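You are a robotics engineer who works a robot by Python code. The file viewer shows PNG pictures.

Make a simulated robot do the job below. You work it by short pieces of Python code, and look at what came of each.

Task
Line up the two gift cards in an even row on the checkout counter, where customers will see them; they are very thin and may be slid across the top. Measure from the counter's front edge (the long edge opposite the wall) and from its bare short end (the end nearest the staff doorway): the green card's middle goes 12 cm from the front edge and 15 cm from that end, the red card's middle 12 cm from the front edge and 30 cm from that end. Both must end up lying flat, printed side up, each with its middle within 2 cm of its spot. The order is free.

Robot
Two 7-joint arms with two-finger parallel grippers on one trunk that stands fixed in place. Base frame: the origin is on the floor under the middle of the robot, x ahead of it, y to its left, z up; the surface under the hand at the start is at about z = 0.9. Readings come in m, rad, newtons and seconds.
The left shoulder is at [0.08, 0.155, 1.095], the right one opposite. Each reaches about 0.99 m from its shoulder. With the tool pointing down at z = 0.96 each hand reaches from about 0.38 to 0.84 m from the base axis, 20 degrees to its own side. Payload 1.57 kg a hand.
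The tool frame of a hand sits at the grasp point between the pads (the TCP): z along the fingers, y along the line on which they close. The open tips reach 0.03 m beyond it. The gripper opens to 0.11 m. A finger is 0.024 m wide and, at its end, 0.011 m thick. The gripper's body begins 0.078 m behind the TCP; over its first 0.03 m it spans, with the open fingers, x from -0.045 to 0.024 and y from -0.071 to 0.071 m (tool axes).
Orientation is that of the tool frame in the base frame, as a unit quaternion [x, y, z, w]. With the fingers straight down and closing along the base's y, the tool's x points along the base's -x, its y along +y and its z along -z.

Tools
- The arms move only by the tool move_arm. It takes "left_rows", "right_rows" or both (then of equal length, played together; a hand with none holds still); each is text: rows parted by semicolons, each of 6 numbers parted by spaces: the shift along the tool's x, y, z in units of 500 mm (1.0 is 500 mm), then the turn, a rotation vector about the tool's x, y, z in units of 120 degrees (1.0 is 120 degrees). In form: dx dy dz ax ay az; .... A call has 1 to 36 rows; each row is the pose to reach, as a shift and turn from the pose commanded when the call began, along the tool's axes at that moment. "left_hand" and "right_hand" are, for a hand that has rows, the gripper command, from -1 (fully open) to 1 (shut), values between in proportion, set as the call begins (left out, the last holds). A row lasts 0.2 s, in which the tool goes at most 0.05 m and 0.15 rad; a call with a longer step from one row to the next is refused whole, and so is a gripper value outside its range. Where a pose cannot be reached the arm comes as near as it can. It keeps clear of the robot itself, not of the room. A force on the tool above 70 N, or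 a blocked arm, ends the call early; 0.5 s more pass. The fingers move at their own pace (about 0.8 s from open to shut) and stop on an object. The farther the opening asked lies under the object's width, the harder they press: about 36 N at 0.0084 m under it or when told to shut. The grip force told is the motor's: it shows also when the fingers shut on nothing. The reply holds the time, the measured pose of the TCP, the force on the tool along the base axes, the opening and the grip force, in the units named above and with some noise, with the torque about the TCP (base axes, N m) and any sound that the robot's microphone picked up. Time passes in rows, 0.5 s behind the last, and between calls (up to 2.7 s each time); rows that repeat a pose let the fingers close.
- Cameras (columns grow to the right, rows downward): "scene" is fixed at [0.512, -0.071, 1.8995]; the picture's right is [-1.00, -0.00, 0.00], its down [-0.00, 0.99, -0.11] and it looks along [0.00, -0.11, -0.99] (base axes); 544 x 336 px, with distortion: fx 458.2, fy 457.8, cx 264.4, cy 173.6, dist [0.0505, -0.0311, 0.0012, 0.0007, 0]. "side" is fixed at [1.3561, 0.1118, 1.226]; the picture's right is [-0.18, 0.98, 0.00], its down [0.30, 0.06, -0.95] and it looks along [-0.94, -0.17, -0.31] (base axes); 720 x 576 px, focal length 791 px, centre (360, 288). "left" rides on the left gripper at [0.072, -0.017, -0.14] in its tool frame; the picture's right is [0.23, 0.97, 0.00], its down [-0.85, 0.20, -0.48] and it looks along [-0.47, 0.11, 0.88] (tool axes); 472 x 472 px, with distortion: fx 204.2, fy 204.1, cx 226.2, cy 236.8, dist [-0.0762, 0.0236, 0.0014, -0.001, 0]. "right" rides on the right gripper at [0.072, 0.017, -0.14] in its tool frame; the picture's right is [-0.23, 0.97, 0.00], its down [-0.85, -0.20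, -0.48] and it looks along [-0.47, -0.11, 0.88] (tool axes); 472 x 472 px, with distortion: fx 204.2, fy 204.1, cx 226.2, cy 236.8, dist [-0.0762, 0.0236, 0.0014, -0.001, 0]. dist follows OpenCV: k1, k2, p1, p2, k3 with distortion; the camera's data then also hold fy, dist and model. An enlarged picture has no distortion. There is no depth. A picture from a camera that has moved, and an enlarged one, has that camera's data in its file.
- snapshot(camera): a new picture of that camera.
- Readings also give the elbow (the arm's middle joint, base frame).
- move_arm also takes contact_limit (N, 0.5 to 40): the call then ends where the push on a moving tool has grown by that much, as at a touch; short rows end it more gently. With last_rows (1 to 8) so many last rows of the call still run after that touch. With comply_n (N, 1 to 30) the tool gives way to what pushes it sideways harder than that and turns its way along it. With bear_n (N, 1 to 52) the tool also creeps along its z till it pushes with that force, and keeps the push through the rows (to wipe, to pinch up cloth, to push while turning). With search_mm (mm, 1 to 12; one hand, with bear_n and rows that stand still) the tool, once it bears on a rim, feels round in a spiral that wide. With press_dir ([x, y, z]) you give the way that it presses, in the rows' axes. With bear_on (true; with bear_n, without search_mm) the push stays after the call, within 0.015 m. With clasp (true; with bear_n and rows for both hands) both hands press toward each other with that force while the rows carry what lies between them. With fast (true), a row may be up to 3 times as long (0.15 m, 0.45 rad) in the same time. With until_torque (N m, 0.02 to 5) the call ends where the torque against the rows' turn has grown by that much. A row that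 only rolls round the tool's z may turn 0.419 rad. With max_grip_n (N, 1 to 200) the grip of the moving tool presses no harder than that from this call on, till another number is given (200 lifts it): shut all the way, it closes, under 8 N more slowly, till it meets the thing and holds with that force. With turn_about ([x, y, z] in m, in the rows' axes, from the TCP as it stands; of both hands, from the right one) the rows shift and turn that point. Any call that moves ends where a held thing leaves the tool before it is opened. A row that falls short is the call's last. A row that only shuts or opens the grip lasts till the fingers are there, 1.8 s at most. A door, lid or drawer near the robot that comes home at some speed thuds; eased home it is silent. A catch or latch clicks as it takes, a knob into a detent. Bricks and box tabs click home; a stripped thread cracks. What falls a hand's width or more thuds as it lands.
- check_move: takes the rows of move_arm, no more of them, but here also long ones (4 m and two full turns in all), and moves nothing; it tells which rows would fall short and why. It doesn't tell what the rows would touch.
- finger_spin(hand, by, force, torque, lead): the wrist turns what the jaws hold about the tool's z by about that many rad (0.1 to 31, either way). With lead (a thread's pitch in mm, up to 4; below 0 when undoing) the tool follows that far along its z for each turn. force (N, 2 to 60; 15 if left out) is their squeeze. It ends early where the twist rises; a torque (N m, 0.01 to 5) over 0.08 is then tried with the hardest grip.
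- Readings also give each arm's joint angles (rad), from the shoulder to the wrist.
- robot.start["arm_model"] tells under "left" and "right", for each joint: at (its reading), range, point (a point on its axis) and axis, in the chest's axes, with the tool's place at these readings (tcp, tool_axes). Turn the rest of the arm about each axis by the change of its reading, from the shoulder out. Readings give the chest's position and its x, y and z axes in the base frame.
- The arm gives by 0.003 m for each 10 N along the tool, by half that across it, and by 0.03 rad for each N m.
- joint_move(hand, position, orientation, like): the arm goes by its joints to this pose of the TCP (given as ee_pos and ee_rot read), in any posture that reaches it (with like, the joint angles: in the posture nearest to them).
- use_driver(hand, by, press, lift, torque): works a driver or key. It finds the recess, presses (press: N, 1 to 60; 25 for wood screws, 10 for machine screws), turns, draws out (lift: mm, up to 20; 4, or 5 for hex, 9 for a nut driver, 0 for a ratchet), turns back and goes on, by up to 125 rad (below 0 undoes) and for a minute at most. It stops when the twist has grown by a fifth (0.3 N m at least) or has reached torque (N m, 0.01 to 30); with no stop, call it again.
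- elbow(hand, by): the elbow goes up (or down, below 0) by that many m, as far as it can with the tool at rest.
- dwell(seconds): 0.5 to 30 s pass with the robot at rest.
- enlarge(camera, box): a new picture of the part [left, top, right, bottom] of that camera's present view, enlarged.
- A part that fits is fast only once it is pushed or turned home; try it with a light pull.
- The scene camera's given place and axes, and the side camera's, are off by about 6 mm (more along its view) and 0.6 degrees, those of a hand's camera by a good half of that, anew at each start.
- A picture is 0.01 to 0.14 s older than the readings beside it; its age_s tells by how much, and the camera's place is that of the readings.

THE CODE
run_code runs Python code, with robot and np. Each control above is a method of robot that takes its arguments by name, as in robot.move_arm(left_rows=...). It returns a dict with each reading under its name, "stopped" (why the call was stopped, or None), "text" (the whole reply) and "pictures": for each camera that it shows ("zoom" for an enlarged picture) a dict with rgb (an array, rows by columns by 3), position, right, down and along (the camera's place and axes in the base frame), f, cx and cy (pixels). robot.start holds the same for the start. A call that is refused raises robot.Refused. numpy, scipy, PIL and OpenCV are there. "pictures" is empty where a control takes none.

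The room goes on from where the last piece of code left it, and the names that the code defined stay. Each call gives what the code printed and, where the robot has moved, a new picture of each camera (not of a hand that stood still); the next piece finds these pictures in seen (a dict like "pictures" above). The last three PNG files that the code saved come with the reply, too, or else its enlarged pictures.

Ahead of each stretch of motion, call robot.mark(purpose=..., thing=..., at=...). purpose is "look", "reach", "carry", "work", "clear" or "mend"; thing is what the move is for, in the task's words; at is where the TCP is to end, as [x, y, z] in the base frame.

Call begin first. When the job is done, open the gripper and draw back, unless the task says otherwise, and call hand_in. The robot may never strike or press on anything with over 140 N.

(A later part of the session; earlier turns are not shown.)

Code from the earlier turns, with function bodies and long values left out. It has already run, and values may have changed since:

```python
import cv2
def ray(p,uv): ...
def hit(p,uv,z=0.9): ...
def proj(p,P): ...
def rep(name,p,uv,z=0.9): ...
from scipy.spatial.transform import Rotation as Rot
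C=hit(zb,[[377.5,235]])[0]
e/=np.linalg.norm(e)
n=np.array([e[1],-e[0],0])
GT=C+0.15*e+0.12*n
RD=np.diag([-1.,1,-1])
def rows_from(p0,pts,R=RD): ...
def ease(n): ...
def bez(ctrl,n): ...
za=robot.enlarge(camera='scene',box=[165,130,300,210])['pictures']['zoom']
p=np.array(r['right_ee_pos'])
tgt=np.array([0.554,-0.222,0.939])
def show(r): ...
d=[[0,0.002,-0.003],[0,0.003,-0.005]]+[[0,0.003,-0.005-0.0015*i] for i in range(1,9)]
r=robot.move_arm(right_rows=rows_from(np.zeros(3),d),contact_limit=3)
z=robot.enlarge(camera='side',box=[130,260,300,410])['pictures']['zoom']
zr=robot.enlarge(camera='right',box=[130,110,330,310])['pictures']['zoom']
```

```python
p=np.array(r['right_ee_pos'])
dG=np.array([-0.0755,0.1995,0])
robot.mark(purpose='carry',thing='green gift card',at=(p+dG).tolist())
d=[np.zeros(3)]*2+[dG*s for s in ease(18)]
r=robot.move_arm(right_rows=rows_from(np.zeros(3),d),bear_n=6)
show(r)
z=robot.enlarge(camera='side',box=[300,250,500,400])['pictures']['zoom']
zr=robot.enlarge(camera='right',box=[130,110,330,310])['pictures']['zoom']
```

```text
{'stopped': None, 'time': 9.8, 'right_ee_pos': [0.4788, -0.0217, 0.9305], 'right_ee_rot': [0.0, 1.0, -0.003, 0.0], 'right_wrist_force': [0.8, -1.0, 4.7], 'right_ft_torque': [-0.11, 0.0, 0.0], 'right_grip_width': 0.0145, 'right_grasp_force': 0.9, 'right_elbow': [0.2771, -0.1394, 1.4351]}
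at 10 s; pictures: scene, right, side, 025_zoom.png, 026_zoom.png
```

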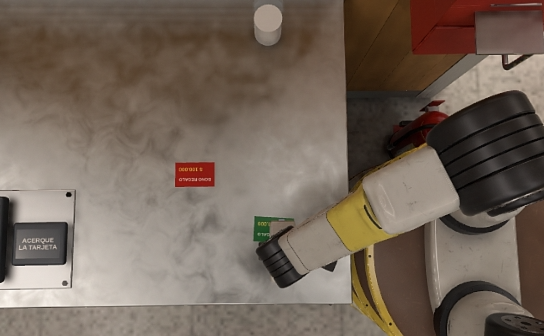

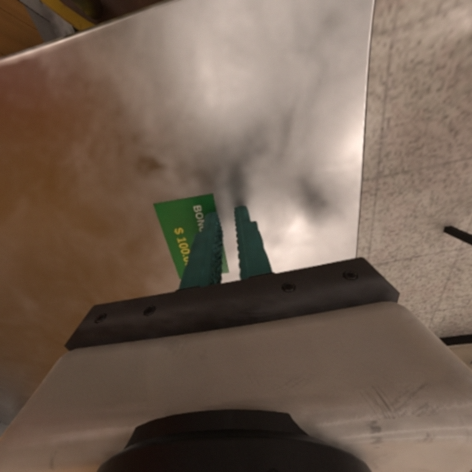

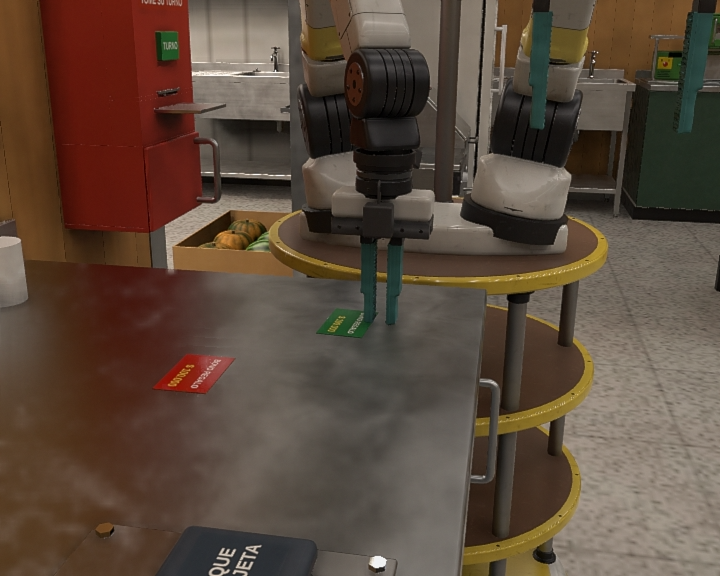

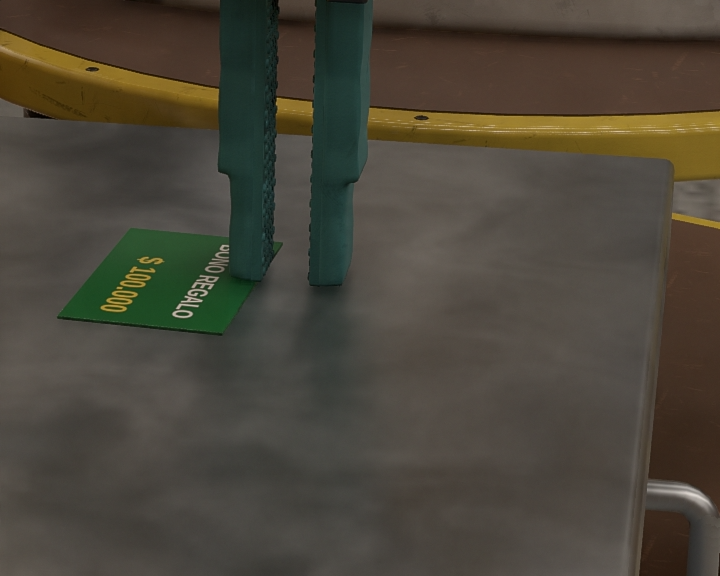

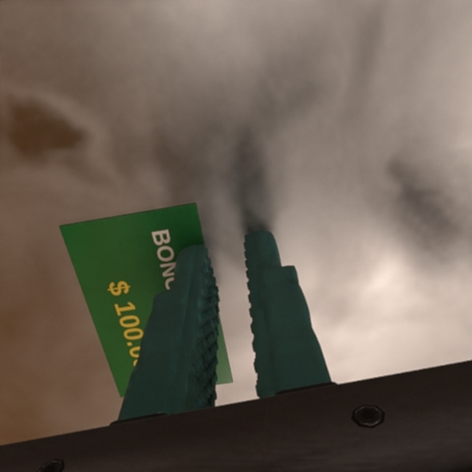

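```python
rep('G side',z,[[58,317],[132,228],[283,242],[222,333]])
h=rep('G right',zr,[[120,396],[59,225],[196,202],[233,381]],0.901)
pr=seen['right']
print(hit(pr,[[374,2],[366,130],[357,255],[1,59],[80,32],[160,2]]))
za=robot.enlarge(camera='scene',box=[235,195,325,250])['pictures']['zoom']
print(r['text'])
```

```text
G side mid [ 0.4987 -0.0605  0.9   ] sides [0.0869 0.0535 0.0864 0.0535]
[[0.5398, -0.0898], [0.4531, -0.0845], [0.4577, -0.0312], [0.5439, -0.0364]]
G right mid [ 0.4961 -0.0569  0.901 ] sides [0.086  0.054  0.0861 0.0544]
[[0.5374, -0.0867], [0.4516, -0.0812], [0.4548, -0.0273], [0.5407, -0.0324]]
[[ 0.3609  0.0987  0.9   ]
 [ 0.4321  0.1004  0.9   ]
 [ 0.5506  0.1009  0.9   ]
 [ 0.3318 -0.1423  0.9   ]
 [ 0.3314 -0.0832  0.9   ]
 [ 0.3307 -0.0279  0.9   ]]
time: 9.8
left_ee_pos: [0.6227, 0.2003, 1.1779]
left_ee_rot: [0.0, 1.0, 0.001, -0.001]
left_wrist_force: [0.4, -0.2, -0.2]
left_ft_torque: [0.01, -0.03, -0.04]
left_grip_width: 0.1099
left_grasp_force: 0.1
left_joint angles: [-0.094, 0.401, -0.11, 1.323, -0.119, 1.417, 0.01]
left_elbow: [0.2684, 0.1962, 1.4381]
right_ee_pos: [0.4788, -0.0217, 0.9305]
right_ee_rot: [0.0, 1.0, -0.003, 0.0]
right_wrist_force: [0.8, -1.0, 4.7]
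right_ft_torque: [-0.11, 0.0, 0.0]
right_grip_width: 0.0145
right_grasp_force: 0.9
right_joint angles: [-0.344, 0.456, 0.012, 2.14, -0.281, 0.62, 0.59]
right_elbow: [0.2771, -0.1394, 1.4351]
right joints allow a turn about the tool's z of: [3.316, -4.363]
chest position: [0.0831, 0.0004, 1.0951]
chest axes: [[1.0, 0.0, -0.0031], [0.0, 1.0, -0.0003], [0.0031, 0.0003, 1.0]]
at 10 s; pictures: 028_zoom.png
```

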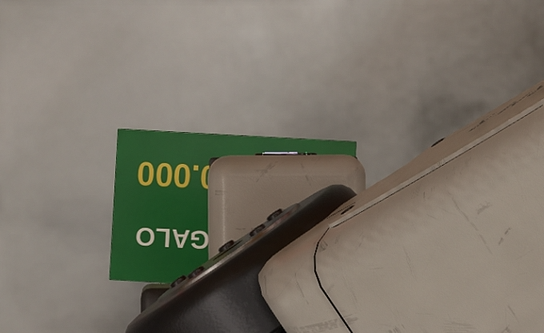

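```python
h=hit(za,[[118,128],[357,141],[109,279.5]],0.901);Gs=(h[1]+h[2])/2;print(h,Gs,GT-Gs)
def rows_yaw(d,yaw,yaw0=0.):
    R=Rot.from_rotvec([0,0,yaw0]).as_matrix()@RD
    return '; '.join(' '.join(f'{v:.6f}' for v in list(R.T@np.array(q)/0.5)+[0,0,-a/np.radians(120)]) for q,a in zip(d,yaw))
p=np.array(r['right_ee_pos']); p[2]-=0.0015
tgt=np.array([0.4955,-0.058,0.935])
robot.mark(purpose='mend',thing='green gift card',at=[0.4955,-0.058,0.931])
pts=bez([p,p+[0,0,0.02],tgt+[0,0,0.012],tgt],7)
yaw=-0.064*np.array([0,0.1,0.35,0.65,0.9,1,1])
r=robot.move_arm(right_rows=rows_yaw(pts-p,yaw))
show(r)
z=robot.enlarge(camera='side',box=[300,250,500,400])['pictures']['zoom']
zr=robot.enlarge(camera='right',box=[130,110,330,310])['pictures']['zoom']
```

```text
[[ 0.5334 -0.0904  0.901 ]
 [ 0.4477 -0.086   0.901 ]
 [ 0.5363 -0.0366  0.901 ]] [ 0.492  -0.0613  0.901 ] [-0.0155  0.0364 -0.001 ]
{'stopped': None, 'time': 11.5, 'right_ee_pos': [0.495, -0.0574, 0.9344], 'right_ee_rot': [0.032, 0.999, -0.001, 0.0], 'right_wrist_force': [0.0, -0.6, -0.3], 'right_ft_torque': [0.01, 0.01, -0.02], 'right_grip_width': 0.0138, 'right_grasp_force': 0.1, 'right_elbow': [0.274, -0.1568, 1.4389]}
at 12 s; pictures: scene, right, side, 030_zoom.png, 031_zoom.png
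```

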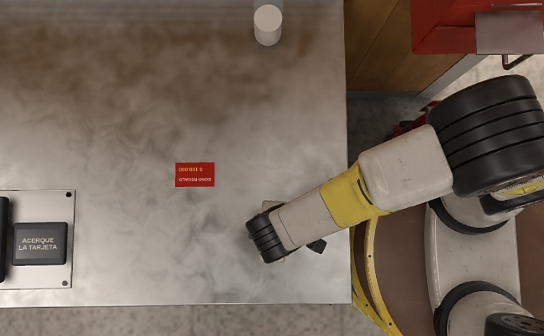

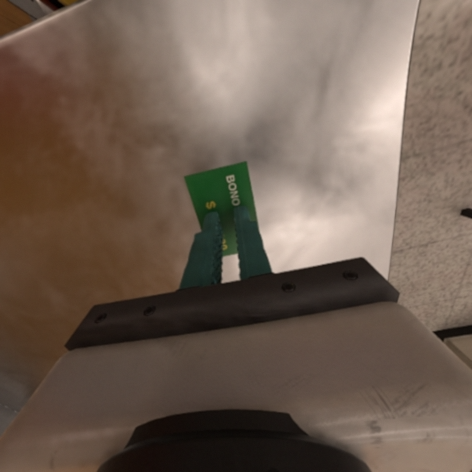

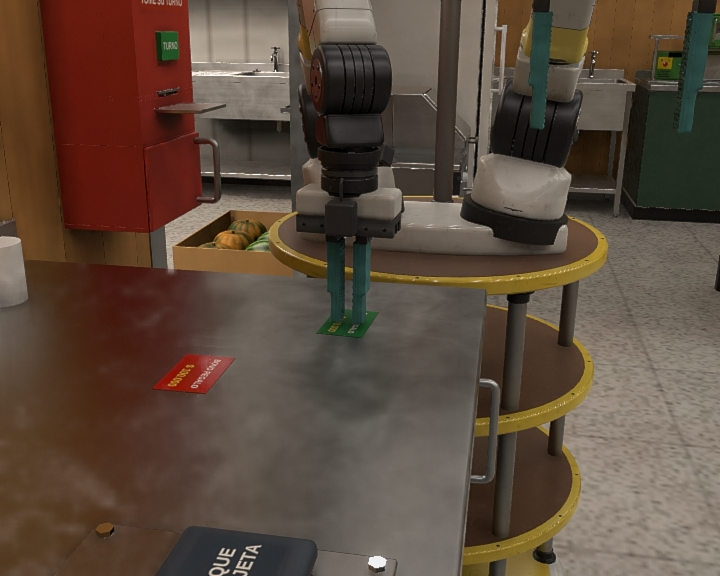

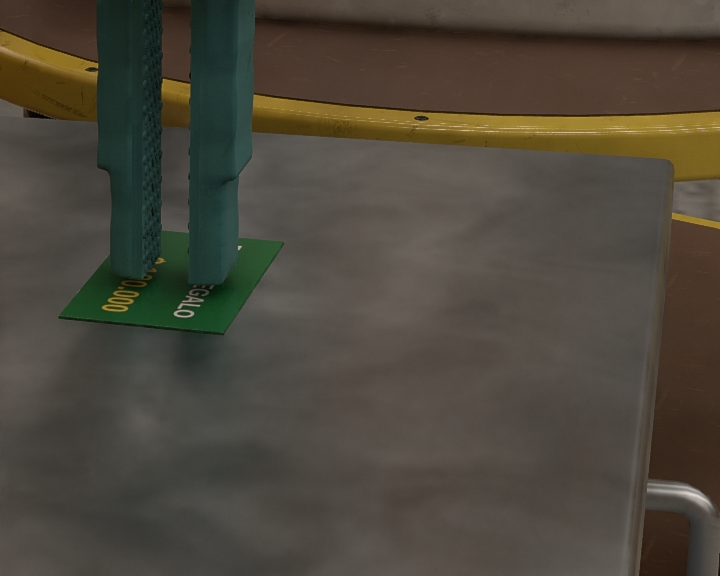

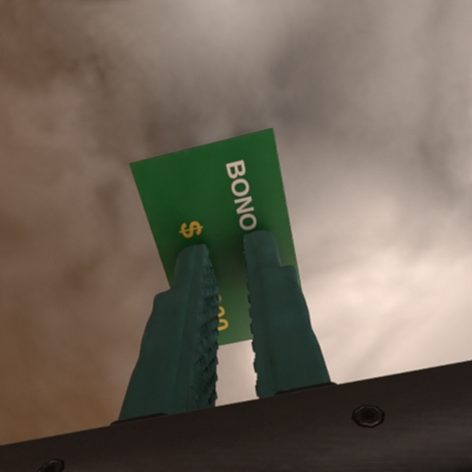

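```python
p=np.array(r['right_ee_pos'])
dG=np.array([-0.0155,0.0365,0])
robot.mark(purpose='reach',thing='green gift card',at=[p[0],p[1],0.931])
r=robot.move_arm(right_rows=rows_from(np.zeros(3),[[0,0,-0.0025],[0,0,-0.0045],[0,0,-0.006]]))
show(r)
robot.mark(purpose='carry',thing='green gift card',at=[p[0]+dG[0],p[1]+dG[1],0.931])
s=np.r_[0,ease(8)]
r=robot.move_arm(right_rows=rows_yaw([dG*k for k in s],0.064*s,-0.064),bear_n=10)
show(r)
z=robot.enlarge(camera='side',box=[300,250,500,400])['pictures']['zoom']
zr=robot.enlarge(camera='right',box=[130,110,330,310])['pictures']['zoom']
```

```text
{'stopped': None, 'time': 12.3, 'right_ee_pos': [0.4939, -0.0568, 0.9323], 'right_ee_rot': [0.032, 1.0, -0.001, 0.0], 'right_wrist_force': [-0.6, -0.6, 5.4], 'right_ft_torque': [-0.03, 0.03, 0.0], 'right_grip_width': 0.0138, 'right_grasp_force': 0.1, 'right_elbow': [0.2805, -0.1538, 1.4355]}
{'stopped': None, 'time': 14.4, 'right_ee_pos': [0.4809, -0.0217, 0.9314], 'right_ee_rot': [0.0, 1.0, -0.002, 0.002], 'right_wrist_force': [2.2, -2.5, 10.0], 'right_ft_torque': [-0.05, -0.02, 0.04], 'right_grip_width': 0.0137, 'right_grasp_force': 0.1, 'right_elbow': [0.2785, -0.14, 1.4377]}
at 14 s; pictures: scene, right, side, 035_zoom.png, 036_zoom.png
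```

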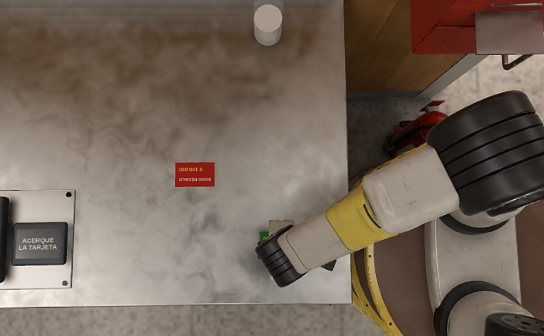

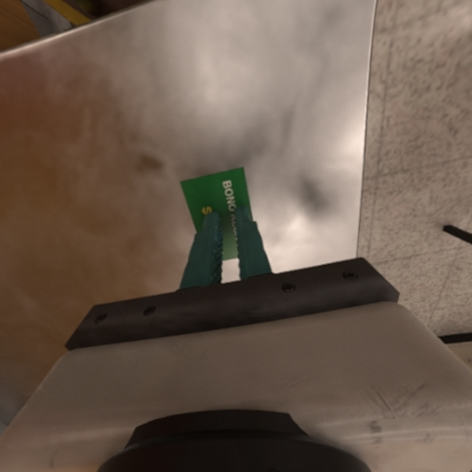

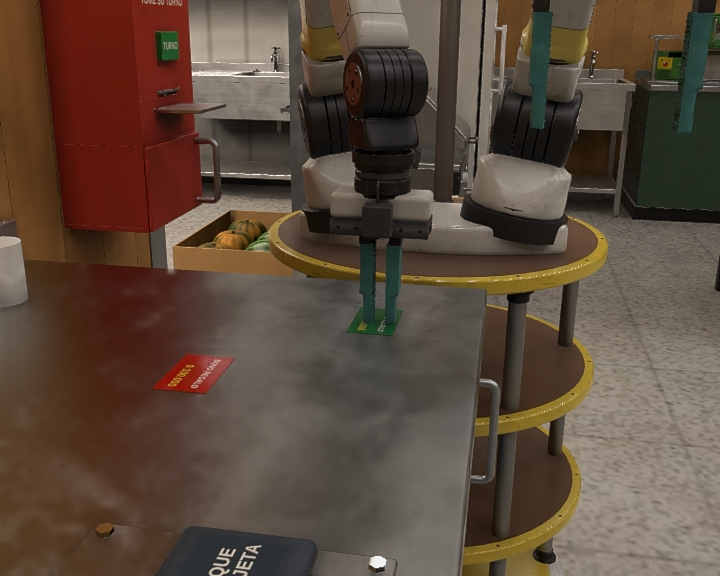

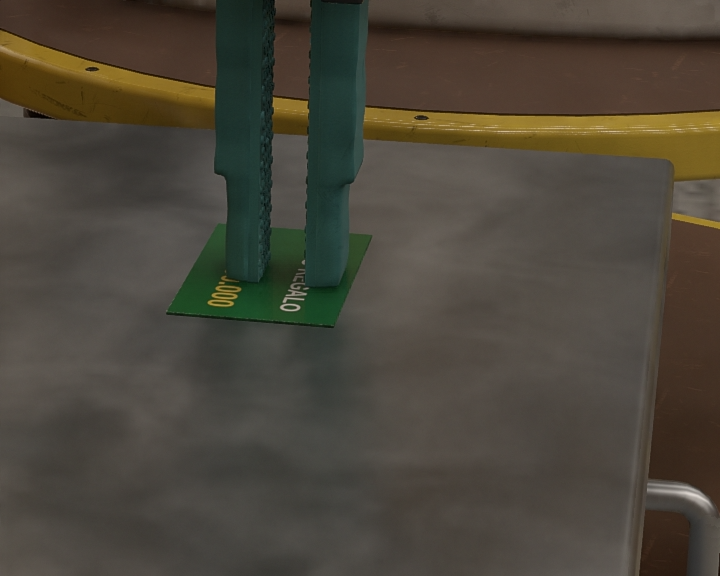

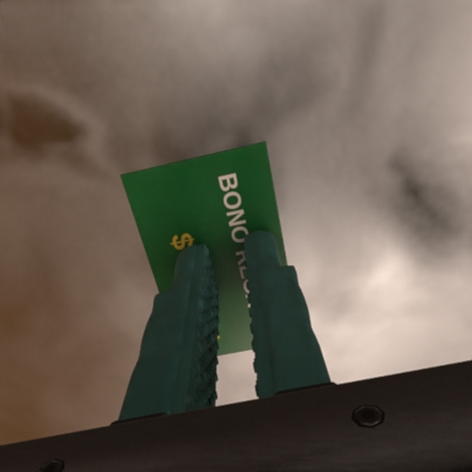

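```python
rep('G side',z,[[166,312],[219,224],[372,235],[335,325]])
h=hit(zr,[[121,175],[265,141]],0.901);print(h, h.mean(0)+[0.0428,0,0])
pr=seen['right']
print(hit(pr,[[376,2],[367,130],[358,255],[1,56],[150,2]]))
print(hit(z,[[674,165],[642,575]]))
```

```text
G side mid [ 0.4872 -0.0296  0.9   ] sides [0.0858 0.0534 0.0856 0.0543]
[[0.5294, -0.0571], [0.4436, -0.0558], [0.4452, -0.0024], [0.5308, -0.0028]]
[[ 0.4401 -0.0526  0.901 ]
 [ 0.4403  0.0013  0.901 ]] [ 0.483  -0.0257  0.901 ]
[[ 0.3621  0.0993  0.9   ]
 [ 0.4335  0.1009  0.9   ]
 [ 0.5533  0.102   0.9   ]
 [ 0.3317 -0.1421  0.9   ]
 [ 0.3303 -0.0349  0.9   ]]
[[0.349  0.0965 0.9   ]
 [0.6894 0.099  0.9   ]]
at 14 s; pictures: none, as the robot has not moved
```

```python
p=np.array(r['right_ee_pos'])
dG=np.array([-0.003,0.0068,0])
robot.mark(purpose='carry',thing='green gift card',at=(p+dG).tolist())
r=robot.move_arm(right_rows=rows_from(np.zeros(3),[dG*0.5,dG]),bear_n=10)
show(r)
p=np.array(r['right_ee_pos']); p[2]-=0.003
tgt=np.array([0.666,-0.189,0.939])
robot.mark(purpose='reach',thing='red gift card',at=[0.666,-0.189,0.931])
pts=np.vstack([p+[0,0,0.006],bez([p+[0,0,0.006],p+[0,0,0.06],tgt+[0,0,0.05],tgt],12)])
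print(np.linalg.norm(np.diff(np.vstack([p,pts]),axis=0),axis=1))
r=robot.move_arm(right_rows=rows_from(p,pts))
show(r)
z=robot.enlarge(camera='side',box=[110,290,280,440])['pictures']['zoom']
zr=robot.enlarge(camera='right',box=[130,110,330,310])['pictures']['zoom']
za=robot.enlarge(camera='scene',box=[200,210,370,315])['pictures']['zoom']
```

```text
{'stopped': None, 'time': 15.3, 'right_ee_pos': [0.4765, -0.0149, 0.9315], 'right_ee_rot': [0.001, 1.0, -0.002, 0.002], 'right_wrist_force': [1.4, -3.2, 10.3], 'right_ft_torque': [-0.04, 0.01, -0.01], 'right_grip_width': 0.0138, 'right_grasp_force': 0.0, 'right_elbow': [0.2733, -0.1342, 1.435]}
[0.006  0.0031 0.0088 0.0165 0.0278 0.0396 0.0469 0.0469 0.0394 0.0275
 0.016  0.0083 0.0029]
{'stopped': None, 'time': 18.4, 'right_ee_pos': [0.6665, -0.1899, 0.9382], 'right_ee_rot': [0.0, 1.0, 0.001, -0.001], 'right_wrist_force': [0.0, -0.8, -0.2], 'right_ft_torque': [-0.02, -0.02, 0.03], 'right_grip_width': 0.014, 'right_grasp_force': 0.1, 'right_elbow': [0.3641, -0.2069, 1.3643]}
at 18 s; pictures: scene, right, side, 040_zoom.png, 041_zoom.png, 042_zoom.png
```

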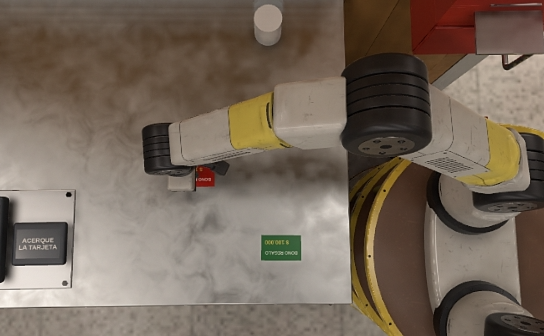

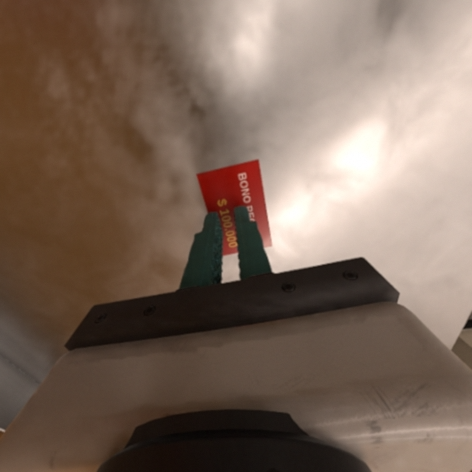

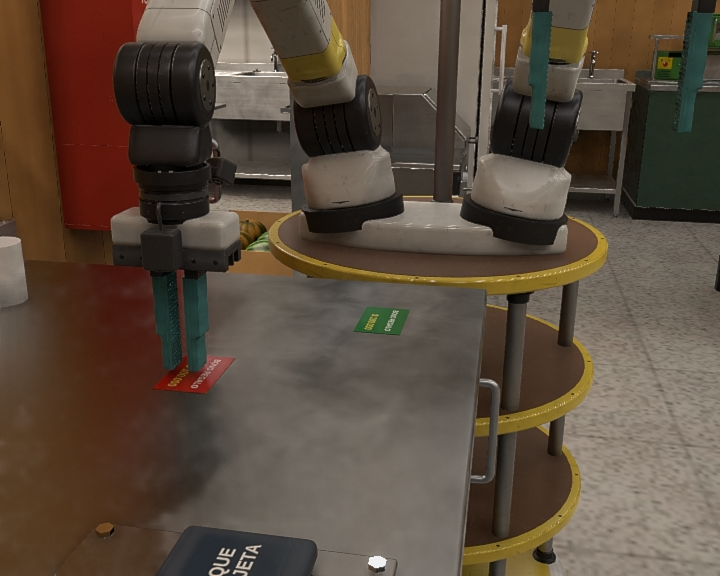

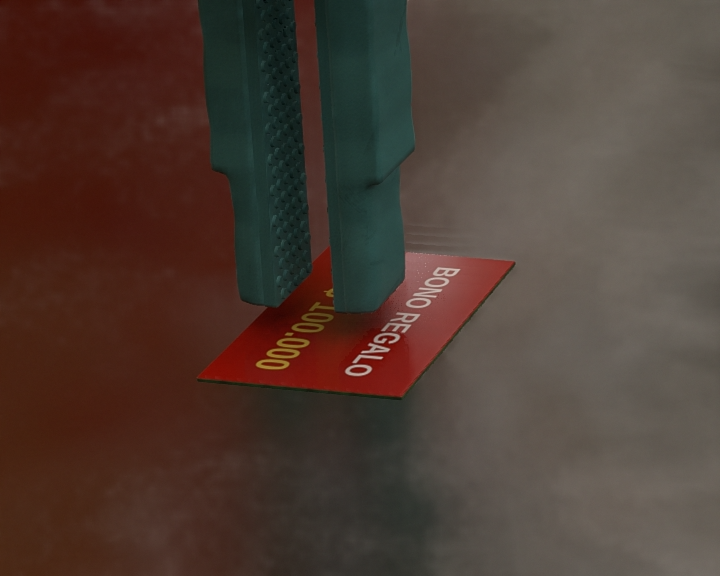

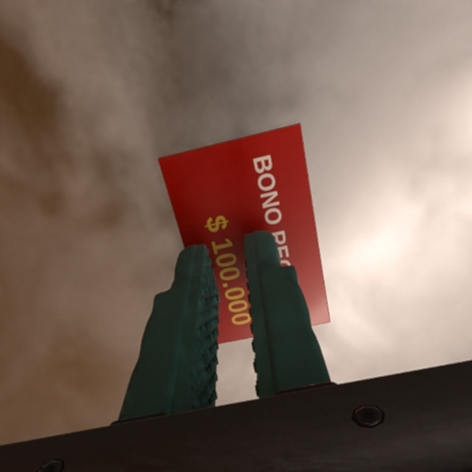

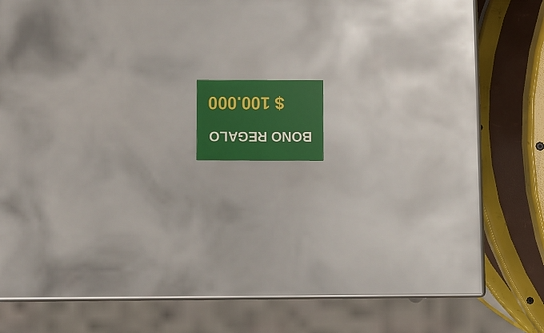

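```python
Gs=rep('G',za,[[196.5,80],[323,80],[323.5,160.5],[196.5,160]],0.901).mean(0)
print('green from end, front',(Gs-C)@e,(Gs-C)@n)
h=hit(zr,[[158,158],[301,123],[330,322]],0.901);print(h,(h[0]+h[2])/2)
p=np.array(r['right_ee_pos'])
robot.mark(purpose='reach',thing='red gift card',at=[p[0],p[1]+0.002,0.931])
r=robot.move_arm(right_rows=rows_from(np.zeros(3),[[0,0.001,-0.003],[0,0.002,-0.006],[0,0.002,-0.008],[0,0.002,-0.0095]]))
show(r)
p=np.array(r['right_ee_pos'])
dR=np.array([-0.0367,0.158,0])*1.07
robot.mark(purpose='carry',thing='red gift card',at=(p+dR).tolist())
v=np.r_[0,0.25,0.5,0.75,np.ones(19),0.75,0.5,0.25]; s=np.cumsum(v)/v.sum()
r=robot.move_arm(right_rows=rows_from(np.zeros(3),[dR*k for k in s]),bear_n=10)
show(r)
z=robot.enlarge(camera='side',box=[280,275,490,425])['pictures']['zoom']
zr=robot.enlarge(camera='right',box=[130,110,330,310])['pictures']['zoom']
```

```text
G mid [ 0.4758 -0.023   0.901 ] sides [0.0858 0.0538 0.0856 0.0535]
[[0.5188, -0.0497], [0.433, -0.05], [0.433, 0.0038], [0.5186, 0.0038]]
green from end, front 0.1494350906902335 0.11812853621453852
[[ 0.6233 -0.2059  0.901 ]
 [ 0.6232 -0.1518  0.901 ]
 [ 0.7097 -0.1518  0.901 ]] [ 0.6665 -0.1789  0.901 ]
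{'stopped': None, 'time': 19.3, 'right_ee_pos': [0.6666, -0.1859, 0.9309], 'right_ee_rot': [0.0, 1.0, 0.001, 0.0], 'right_wrist_force': [-1.3, 1.8, 6.6], 'right_ft_torque': [0.04, 0.05, -0.01], 'right_grip_width': 0.014, 'right_grasp_force': 0.2, 'right_elbow': [0.3647, -0.209, 1.362]}
{'stopped': None, 'time': 24.9, 'right_ee_pos': [0.6258, -0.0175, 0.9311], 'right_ee_rot': [0.0, 1.0, -0.002, 0.0], 'right_wrist_force': [0.7, -2.9, 9.8], 'right_ft_torque': [-0.06, 0.01, 0.0], 'right_grip_width': 0.0137, 'right_grasp_force': 0.0, 'right_elbow': [0.3534, -0.1234, 1.376]}
at 25 s; pictures: scene, right, side, 046_zoom.png, 047_zoom.png
```

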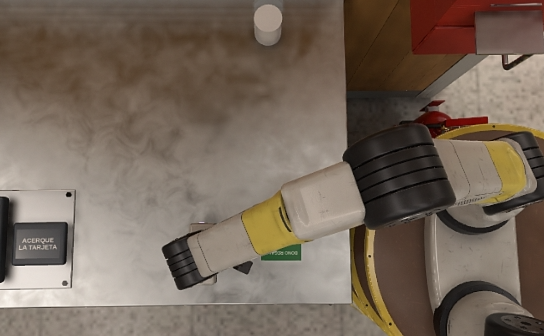

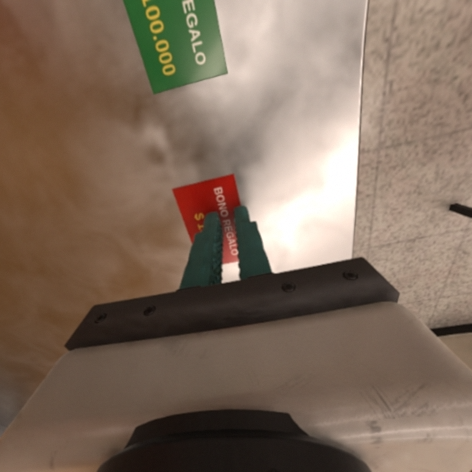

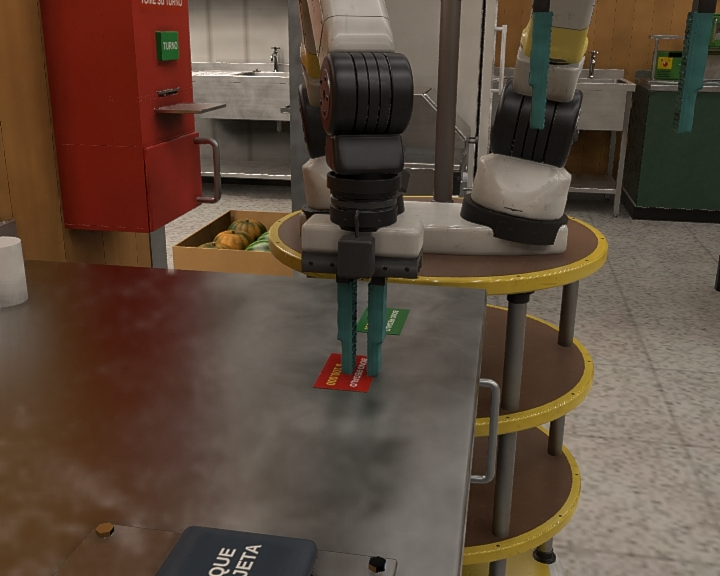

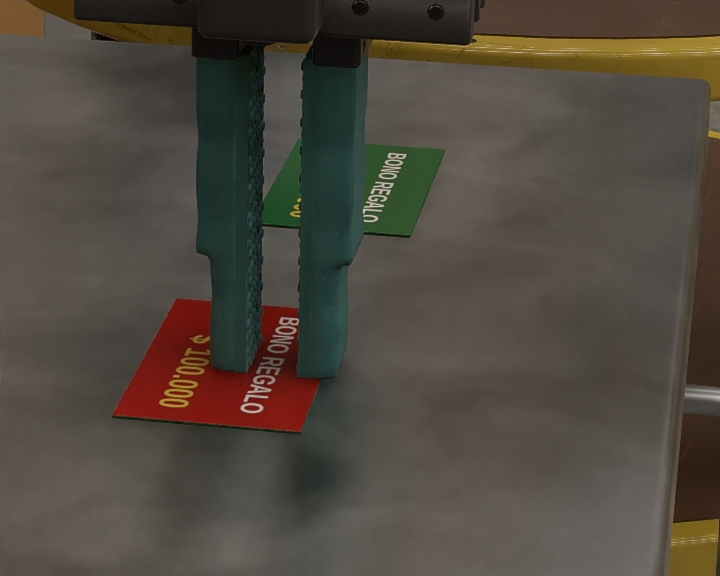

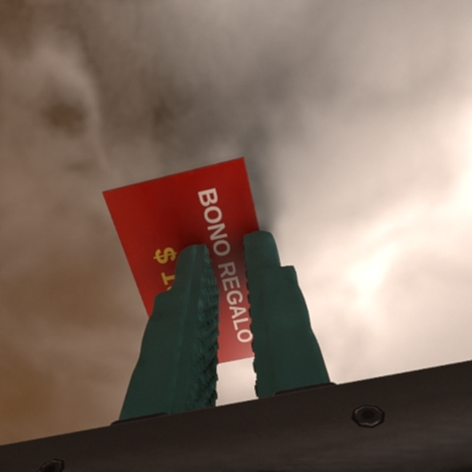

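```python
h=hit(z,[[112,415],[177,298],[301,431]]);print('R side',h,(h[1]+h[2])/2)
h=hit(z,[[263,224],[445,150],[410,235]]);print('G side',h,(h[0]+h[1])/2)
h=hit(zr,[[103,191],[243,157]],0.901);print('R right',h,h.mean(0)+[0.0428,0,0])
pr=seen['right']
h=hit(pr,[[153,94],[227,72]],0.901);print('G right',h,h.mean(0)-[0.0428,0,0])
print(hit(pr,[[367,2],[361,130],[353,255]]))
```

```text
R side [[ 0.6802 -0.0595  0.9   ]
 [ 0.5937 -0.0599  0.9   ]
 [ 0.6807 -0.0055  0.9   ]] [ 0.6372 -0.0327  0.9   ]
G side [[ 0.5262 -0.0454  0.9   ]
 [ 0.4419  0.0051  0.9   ]
 [ 0.5272  0.0041  0.9   ]] [ 0.484  -0.0201  0.9   ]
R right [[ 0.5899 -0.0563  0.901 ]
 [ 0.5897 -0.0029  0.901 ]] [ 0.6326 -0.0296  0.901 ]
G right [[ 0.5216 -0.0464  0.901 ]
 [ 0.5215  0.0074  0.901 ]] [ 0.4787 -0.0195  0.901 ]
[[0.5069 0.0983 0.9   ]
 [0.5783 0.1002 0.9   ]
 [0.6968 0.1004 0.9   ]]
at 25 s; pictures: none, as the robot has not moved
```

```python
p=np.array(r['right_ee_pos'])
dR=np.array([-0.0035,0.0118,0])
robot.mark(purpose='carry',thing='red gift card',at=(p+dR).tolist())
r=robot.move_arm(right_rows=rows_from(np.zeros(3),[dR*k for k in ease(4)]),bear_n=10)
show(r)
z=robot.enlarge(camera='side',box=[280,275,490,425])['pictures']['zoom']
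zr=robot.enlarge(camera='right',box=[110,40,380,310])['pictures']['zoom']
```

```text
{'stopped': None, 'time': 26.0, 'right_ee_pos': [0.6231, -0.0058, 0.9312], 'right_ee_rot': [0.0, 1.0, -0.001, 0.0], 'right_wrist_force': [0.6, -3.6, 9.4], 'right_ft_torque': [-0.1, -0.01, 0.05], 'right_grip_width': 0.0137, 'right_grasp_force': 0.1, 'right_elbow': [0.3536, -0.1161, 1.3783]}
at 26 s; pictures: scene, right, side, 050_zoom.png, 051_zoom.png
```

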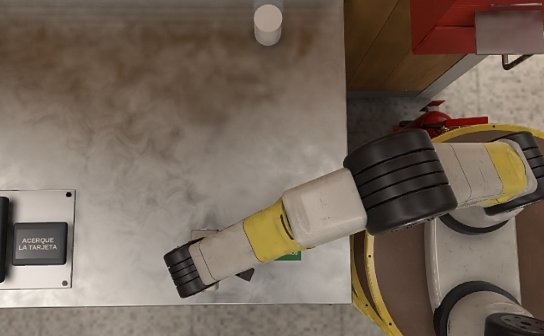

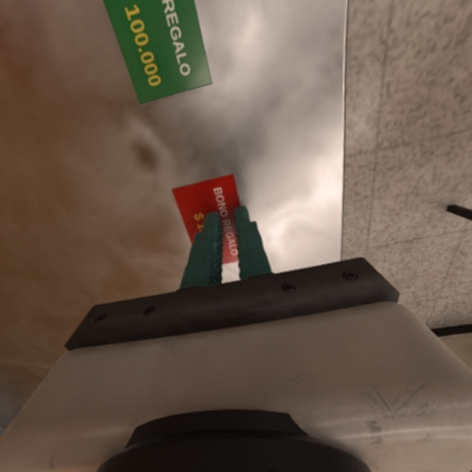

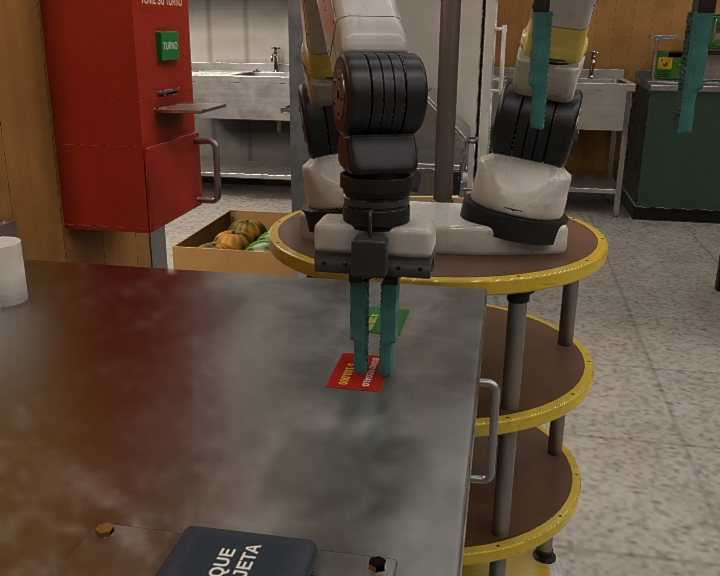

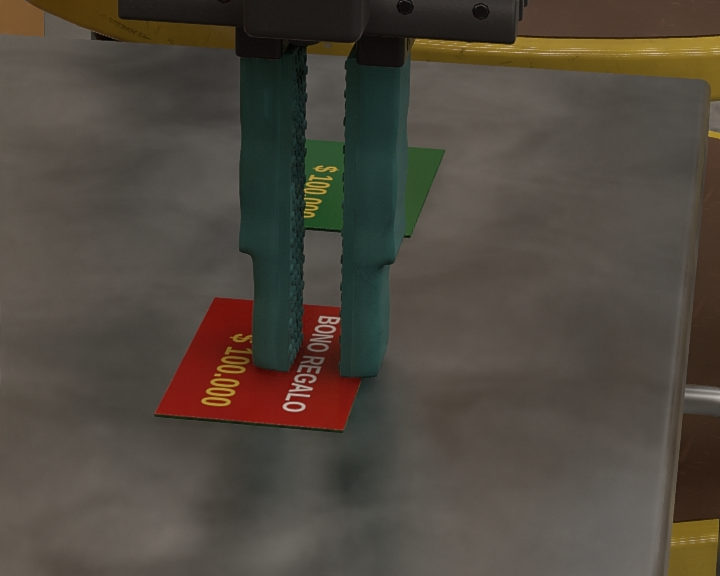

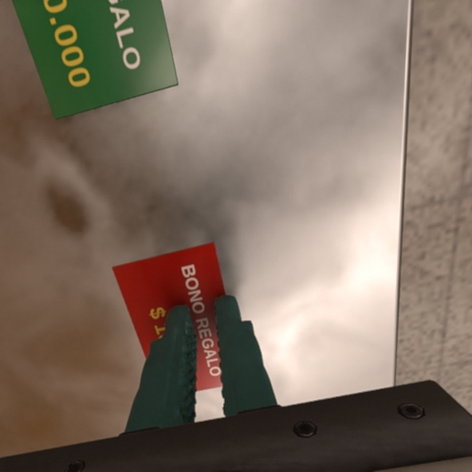

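```python
h=hit(z,[[215,297],[343,430]]);print('R side',h.mean(0))
p=np.array(r['right_ee_pos'])
tgt=np.array([0.58,-0.19,1.09])
robot.mark(purpose='clear',thing='red gift card',at=tgt.tolist())
r=robot.move_arm(right_rows=rows_from(np.zeros(3),[[0,0,0.006],[0,0,0.02]]))
p=np.array(r['right_ee_pos'])
r=robot.move_arm(right_rows=rows_from(p,bez([p,p+[0,0,0.09],tgt],9)),right_hand=-1)
show(r)
za=robot.enlarge(camera='scene',box=[180,200,370,316])['pictures']['zoom']
z=robot.enlarge(camera='side',box=[290,275,500,425])['pictures']['zoom']
im=za['rgb'].astype(int)
for nm,m in (('green',(im[...,1]-im[...,0]>15)),('red',(im[...,0]-im[...,1]>45))):
    m=m.copy();m[:,470:]=0
    cs,_=cv2.findContours(m.astype(np.uint8),cv2.RETR_EXTERNAL,cv2.CHAIN_APPROX_NONE)
    c=max(cs,key=cv2.contourArea).reshape(-1,2)
    w=hit(za,c,0.901)-C
    print(nm,cv2.minAreaRect((np.stack([w@e,w@n],1)*100).astype(np.float32)))
```

```text
R side [ 0.6344 -0.0213  0.9   ]
{'stopped': None, 'time': 29.0, 'right_ee_pos': [0.58, -0.1887, 1.0906], 'right_ee_rot': [-0.001, 1.0, 0.0, 0.0], 'right_wrist_force': [-0.2, 0.0, 0.4], 'right_ft_torque': [-0.04, 0.01, -0.01], 'right_grip_width': 0.1097, 'right_grasp_force': 0.0, 'right_elbow': [0.2467, -0.2069, 1.451]}
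green ((14.957099914550781, 11.843843460083008), (8.50405216217041, 5.340507984161377), 0.4204481840133667)
red ((29.929332733154297, 11.6992826461792), (5.407190322875977, 8.577252388000488), 89.51002502441406)
at 29 s; pictures: scene, right, side, 055_zoom.png, 056_zoom.png
```

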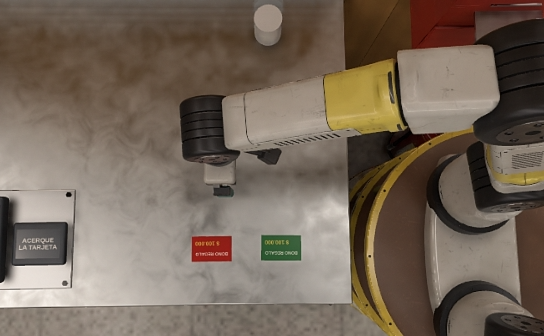

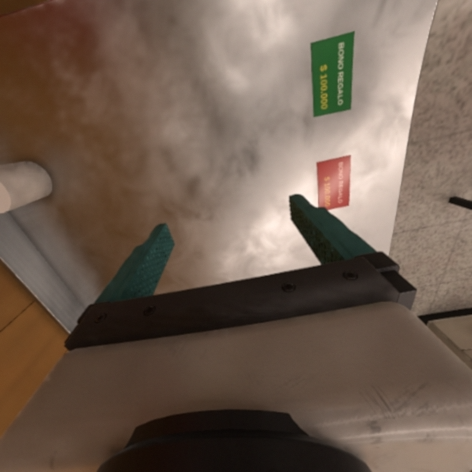

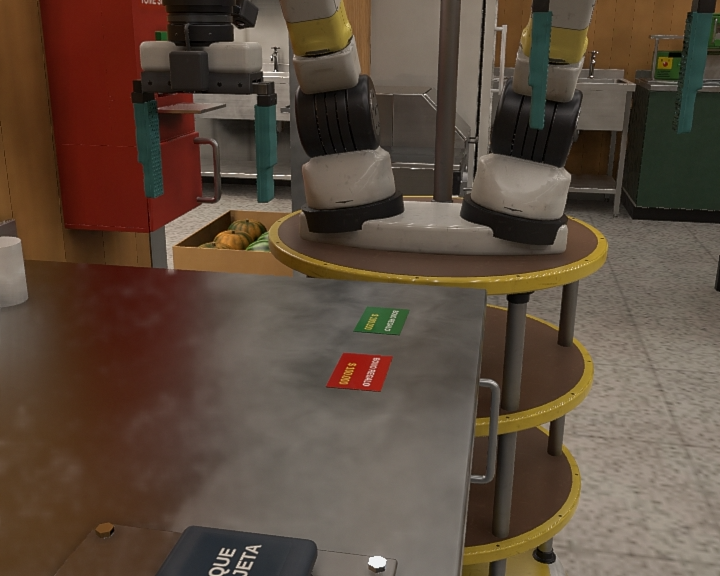

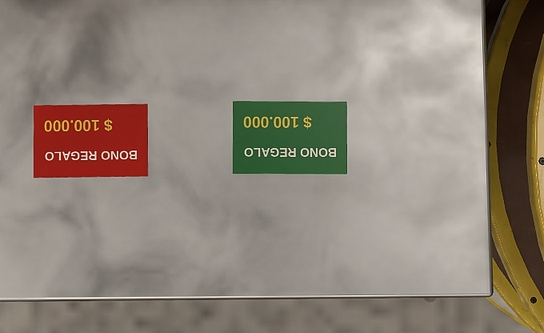

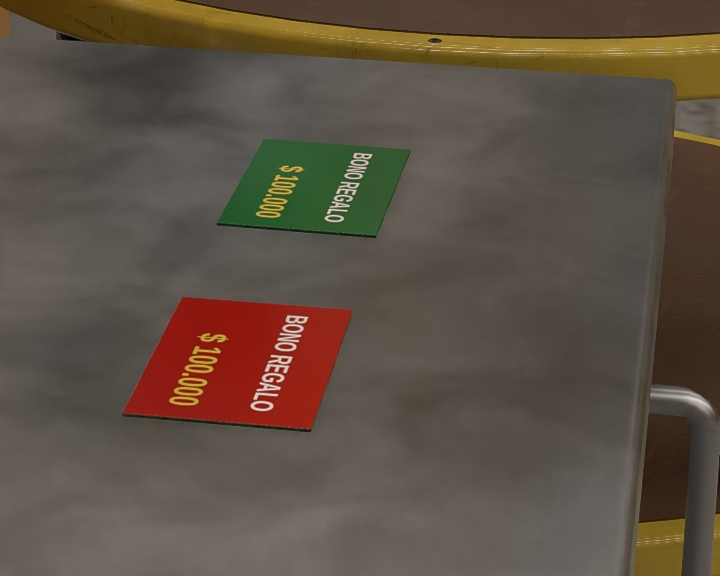

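Request:
hand_in()

```text
Handed in.
```

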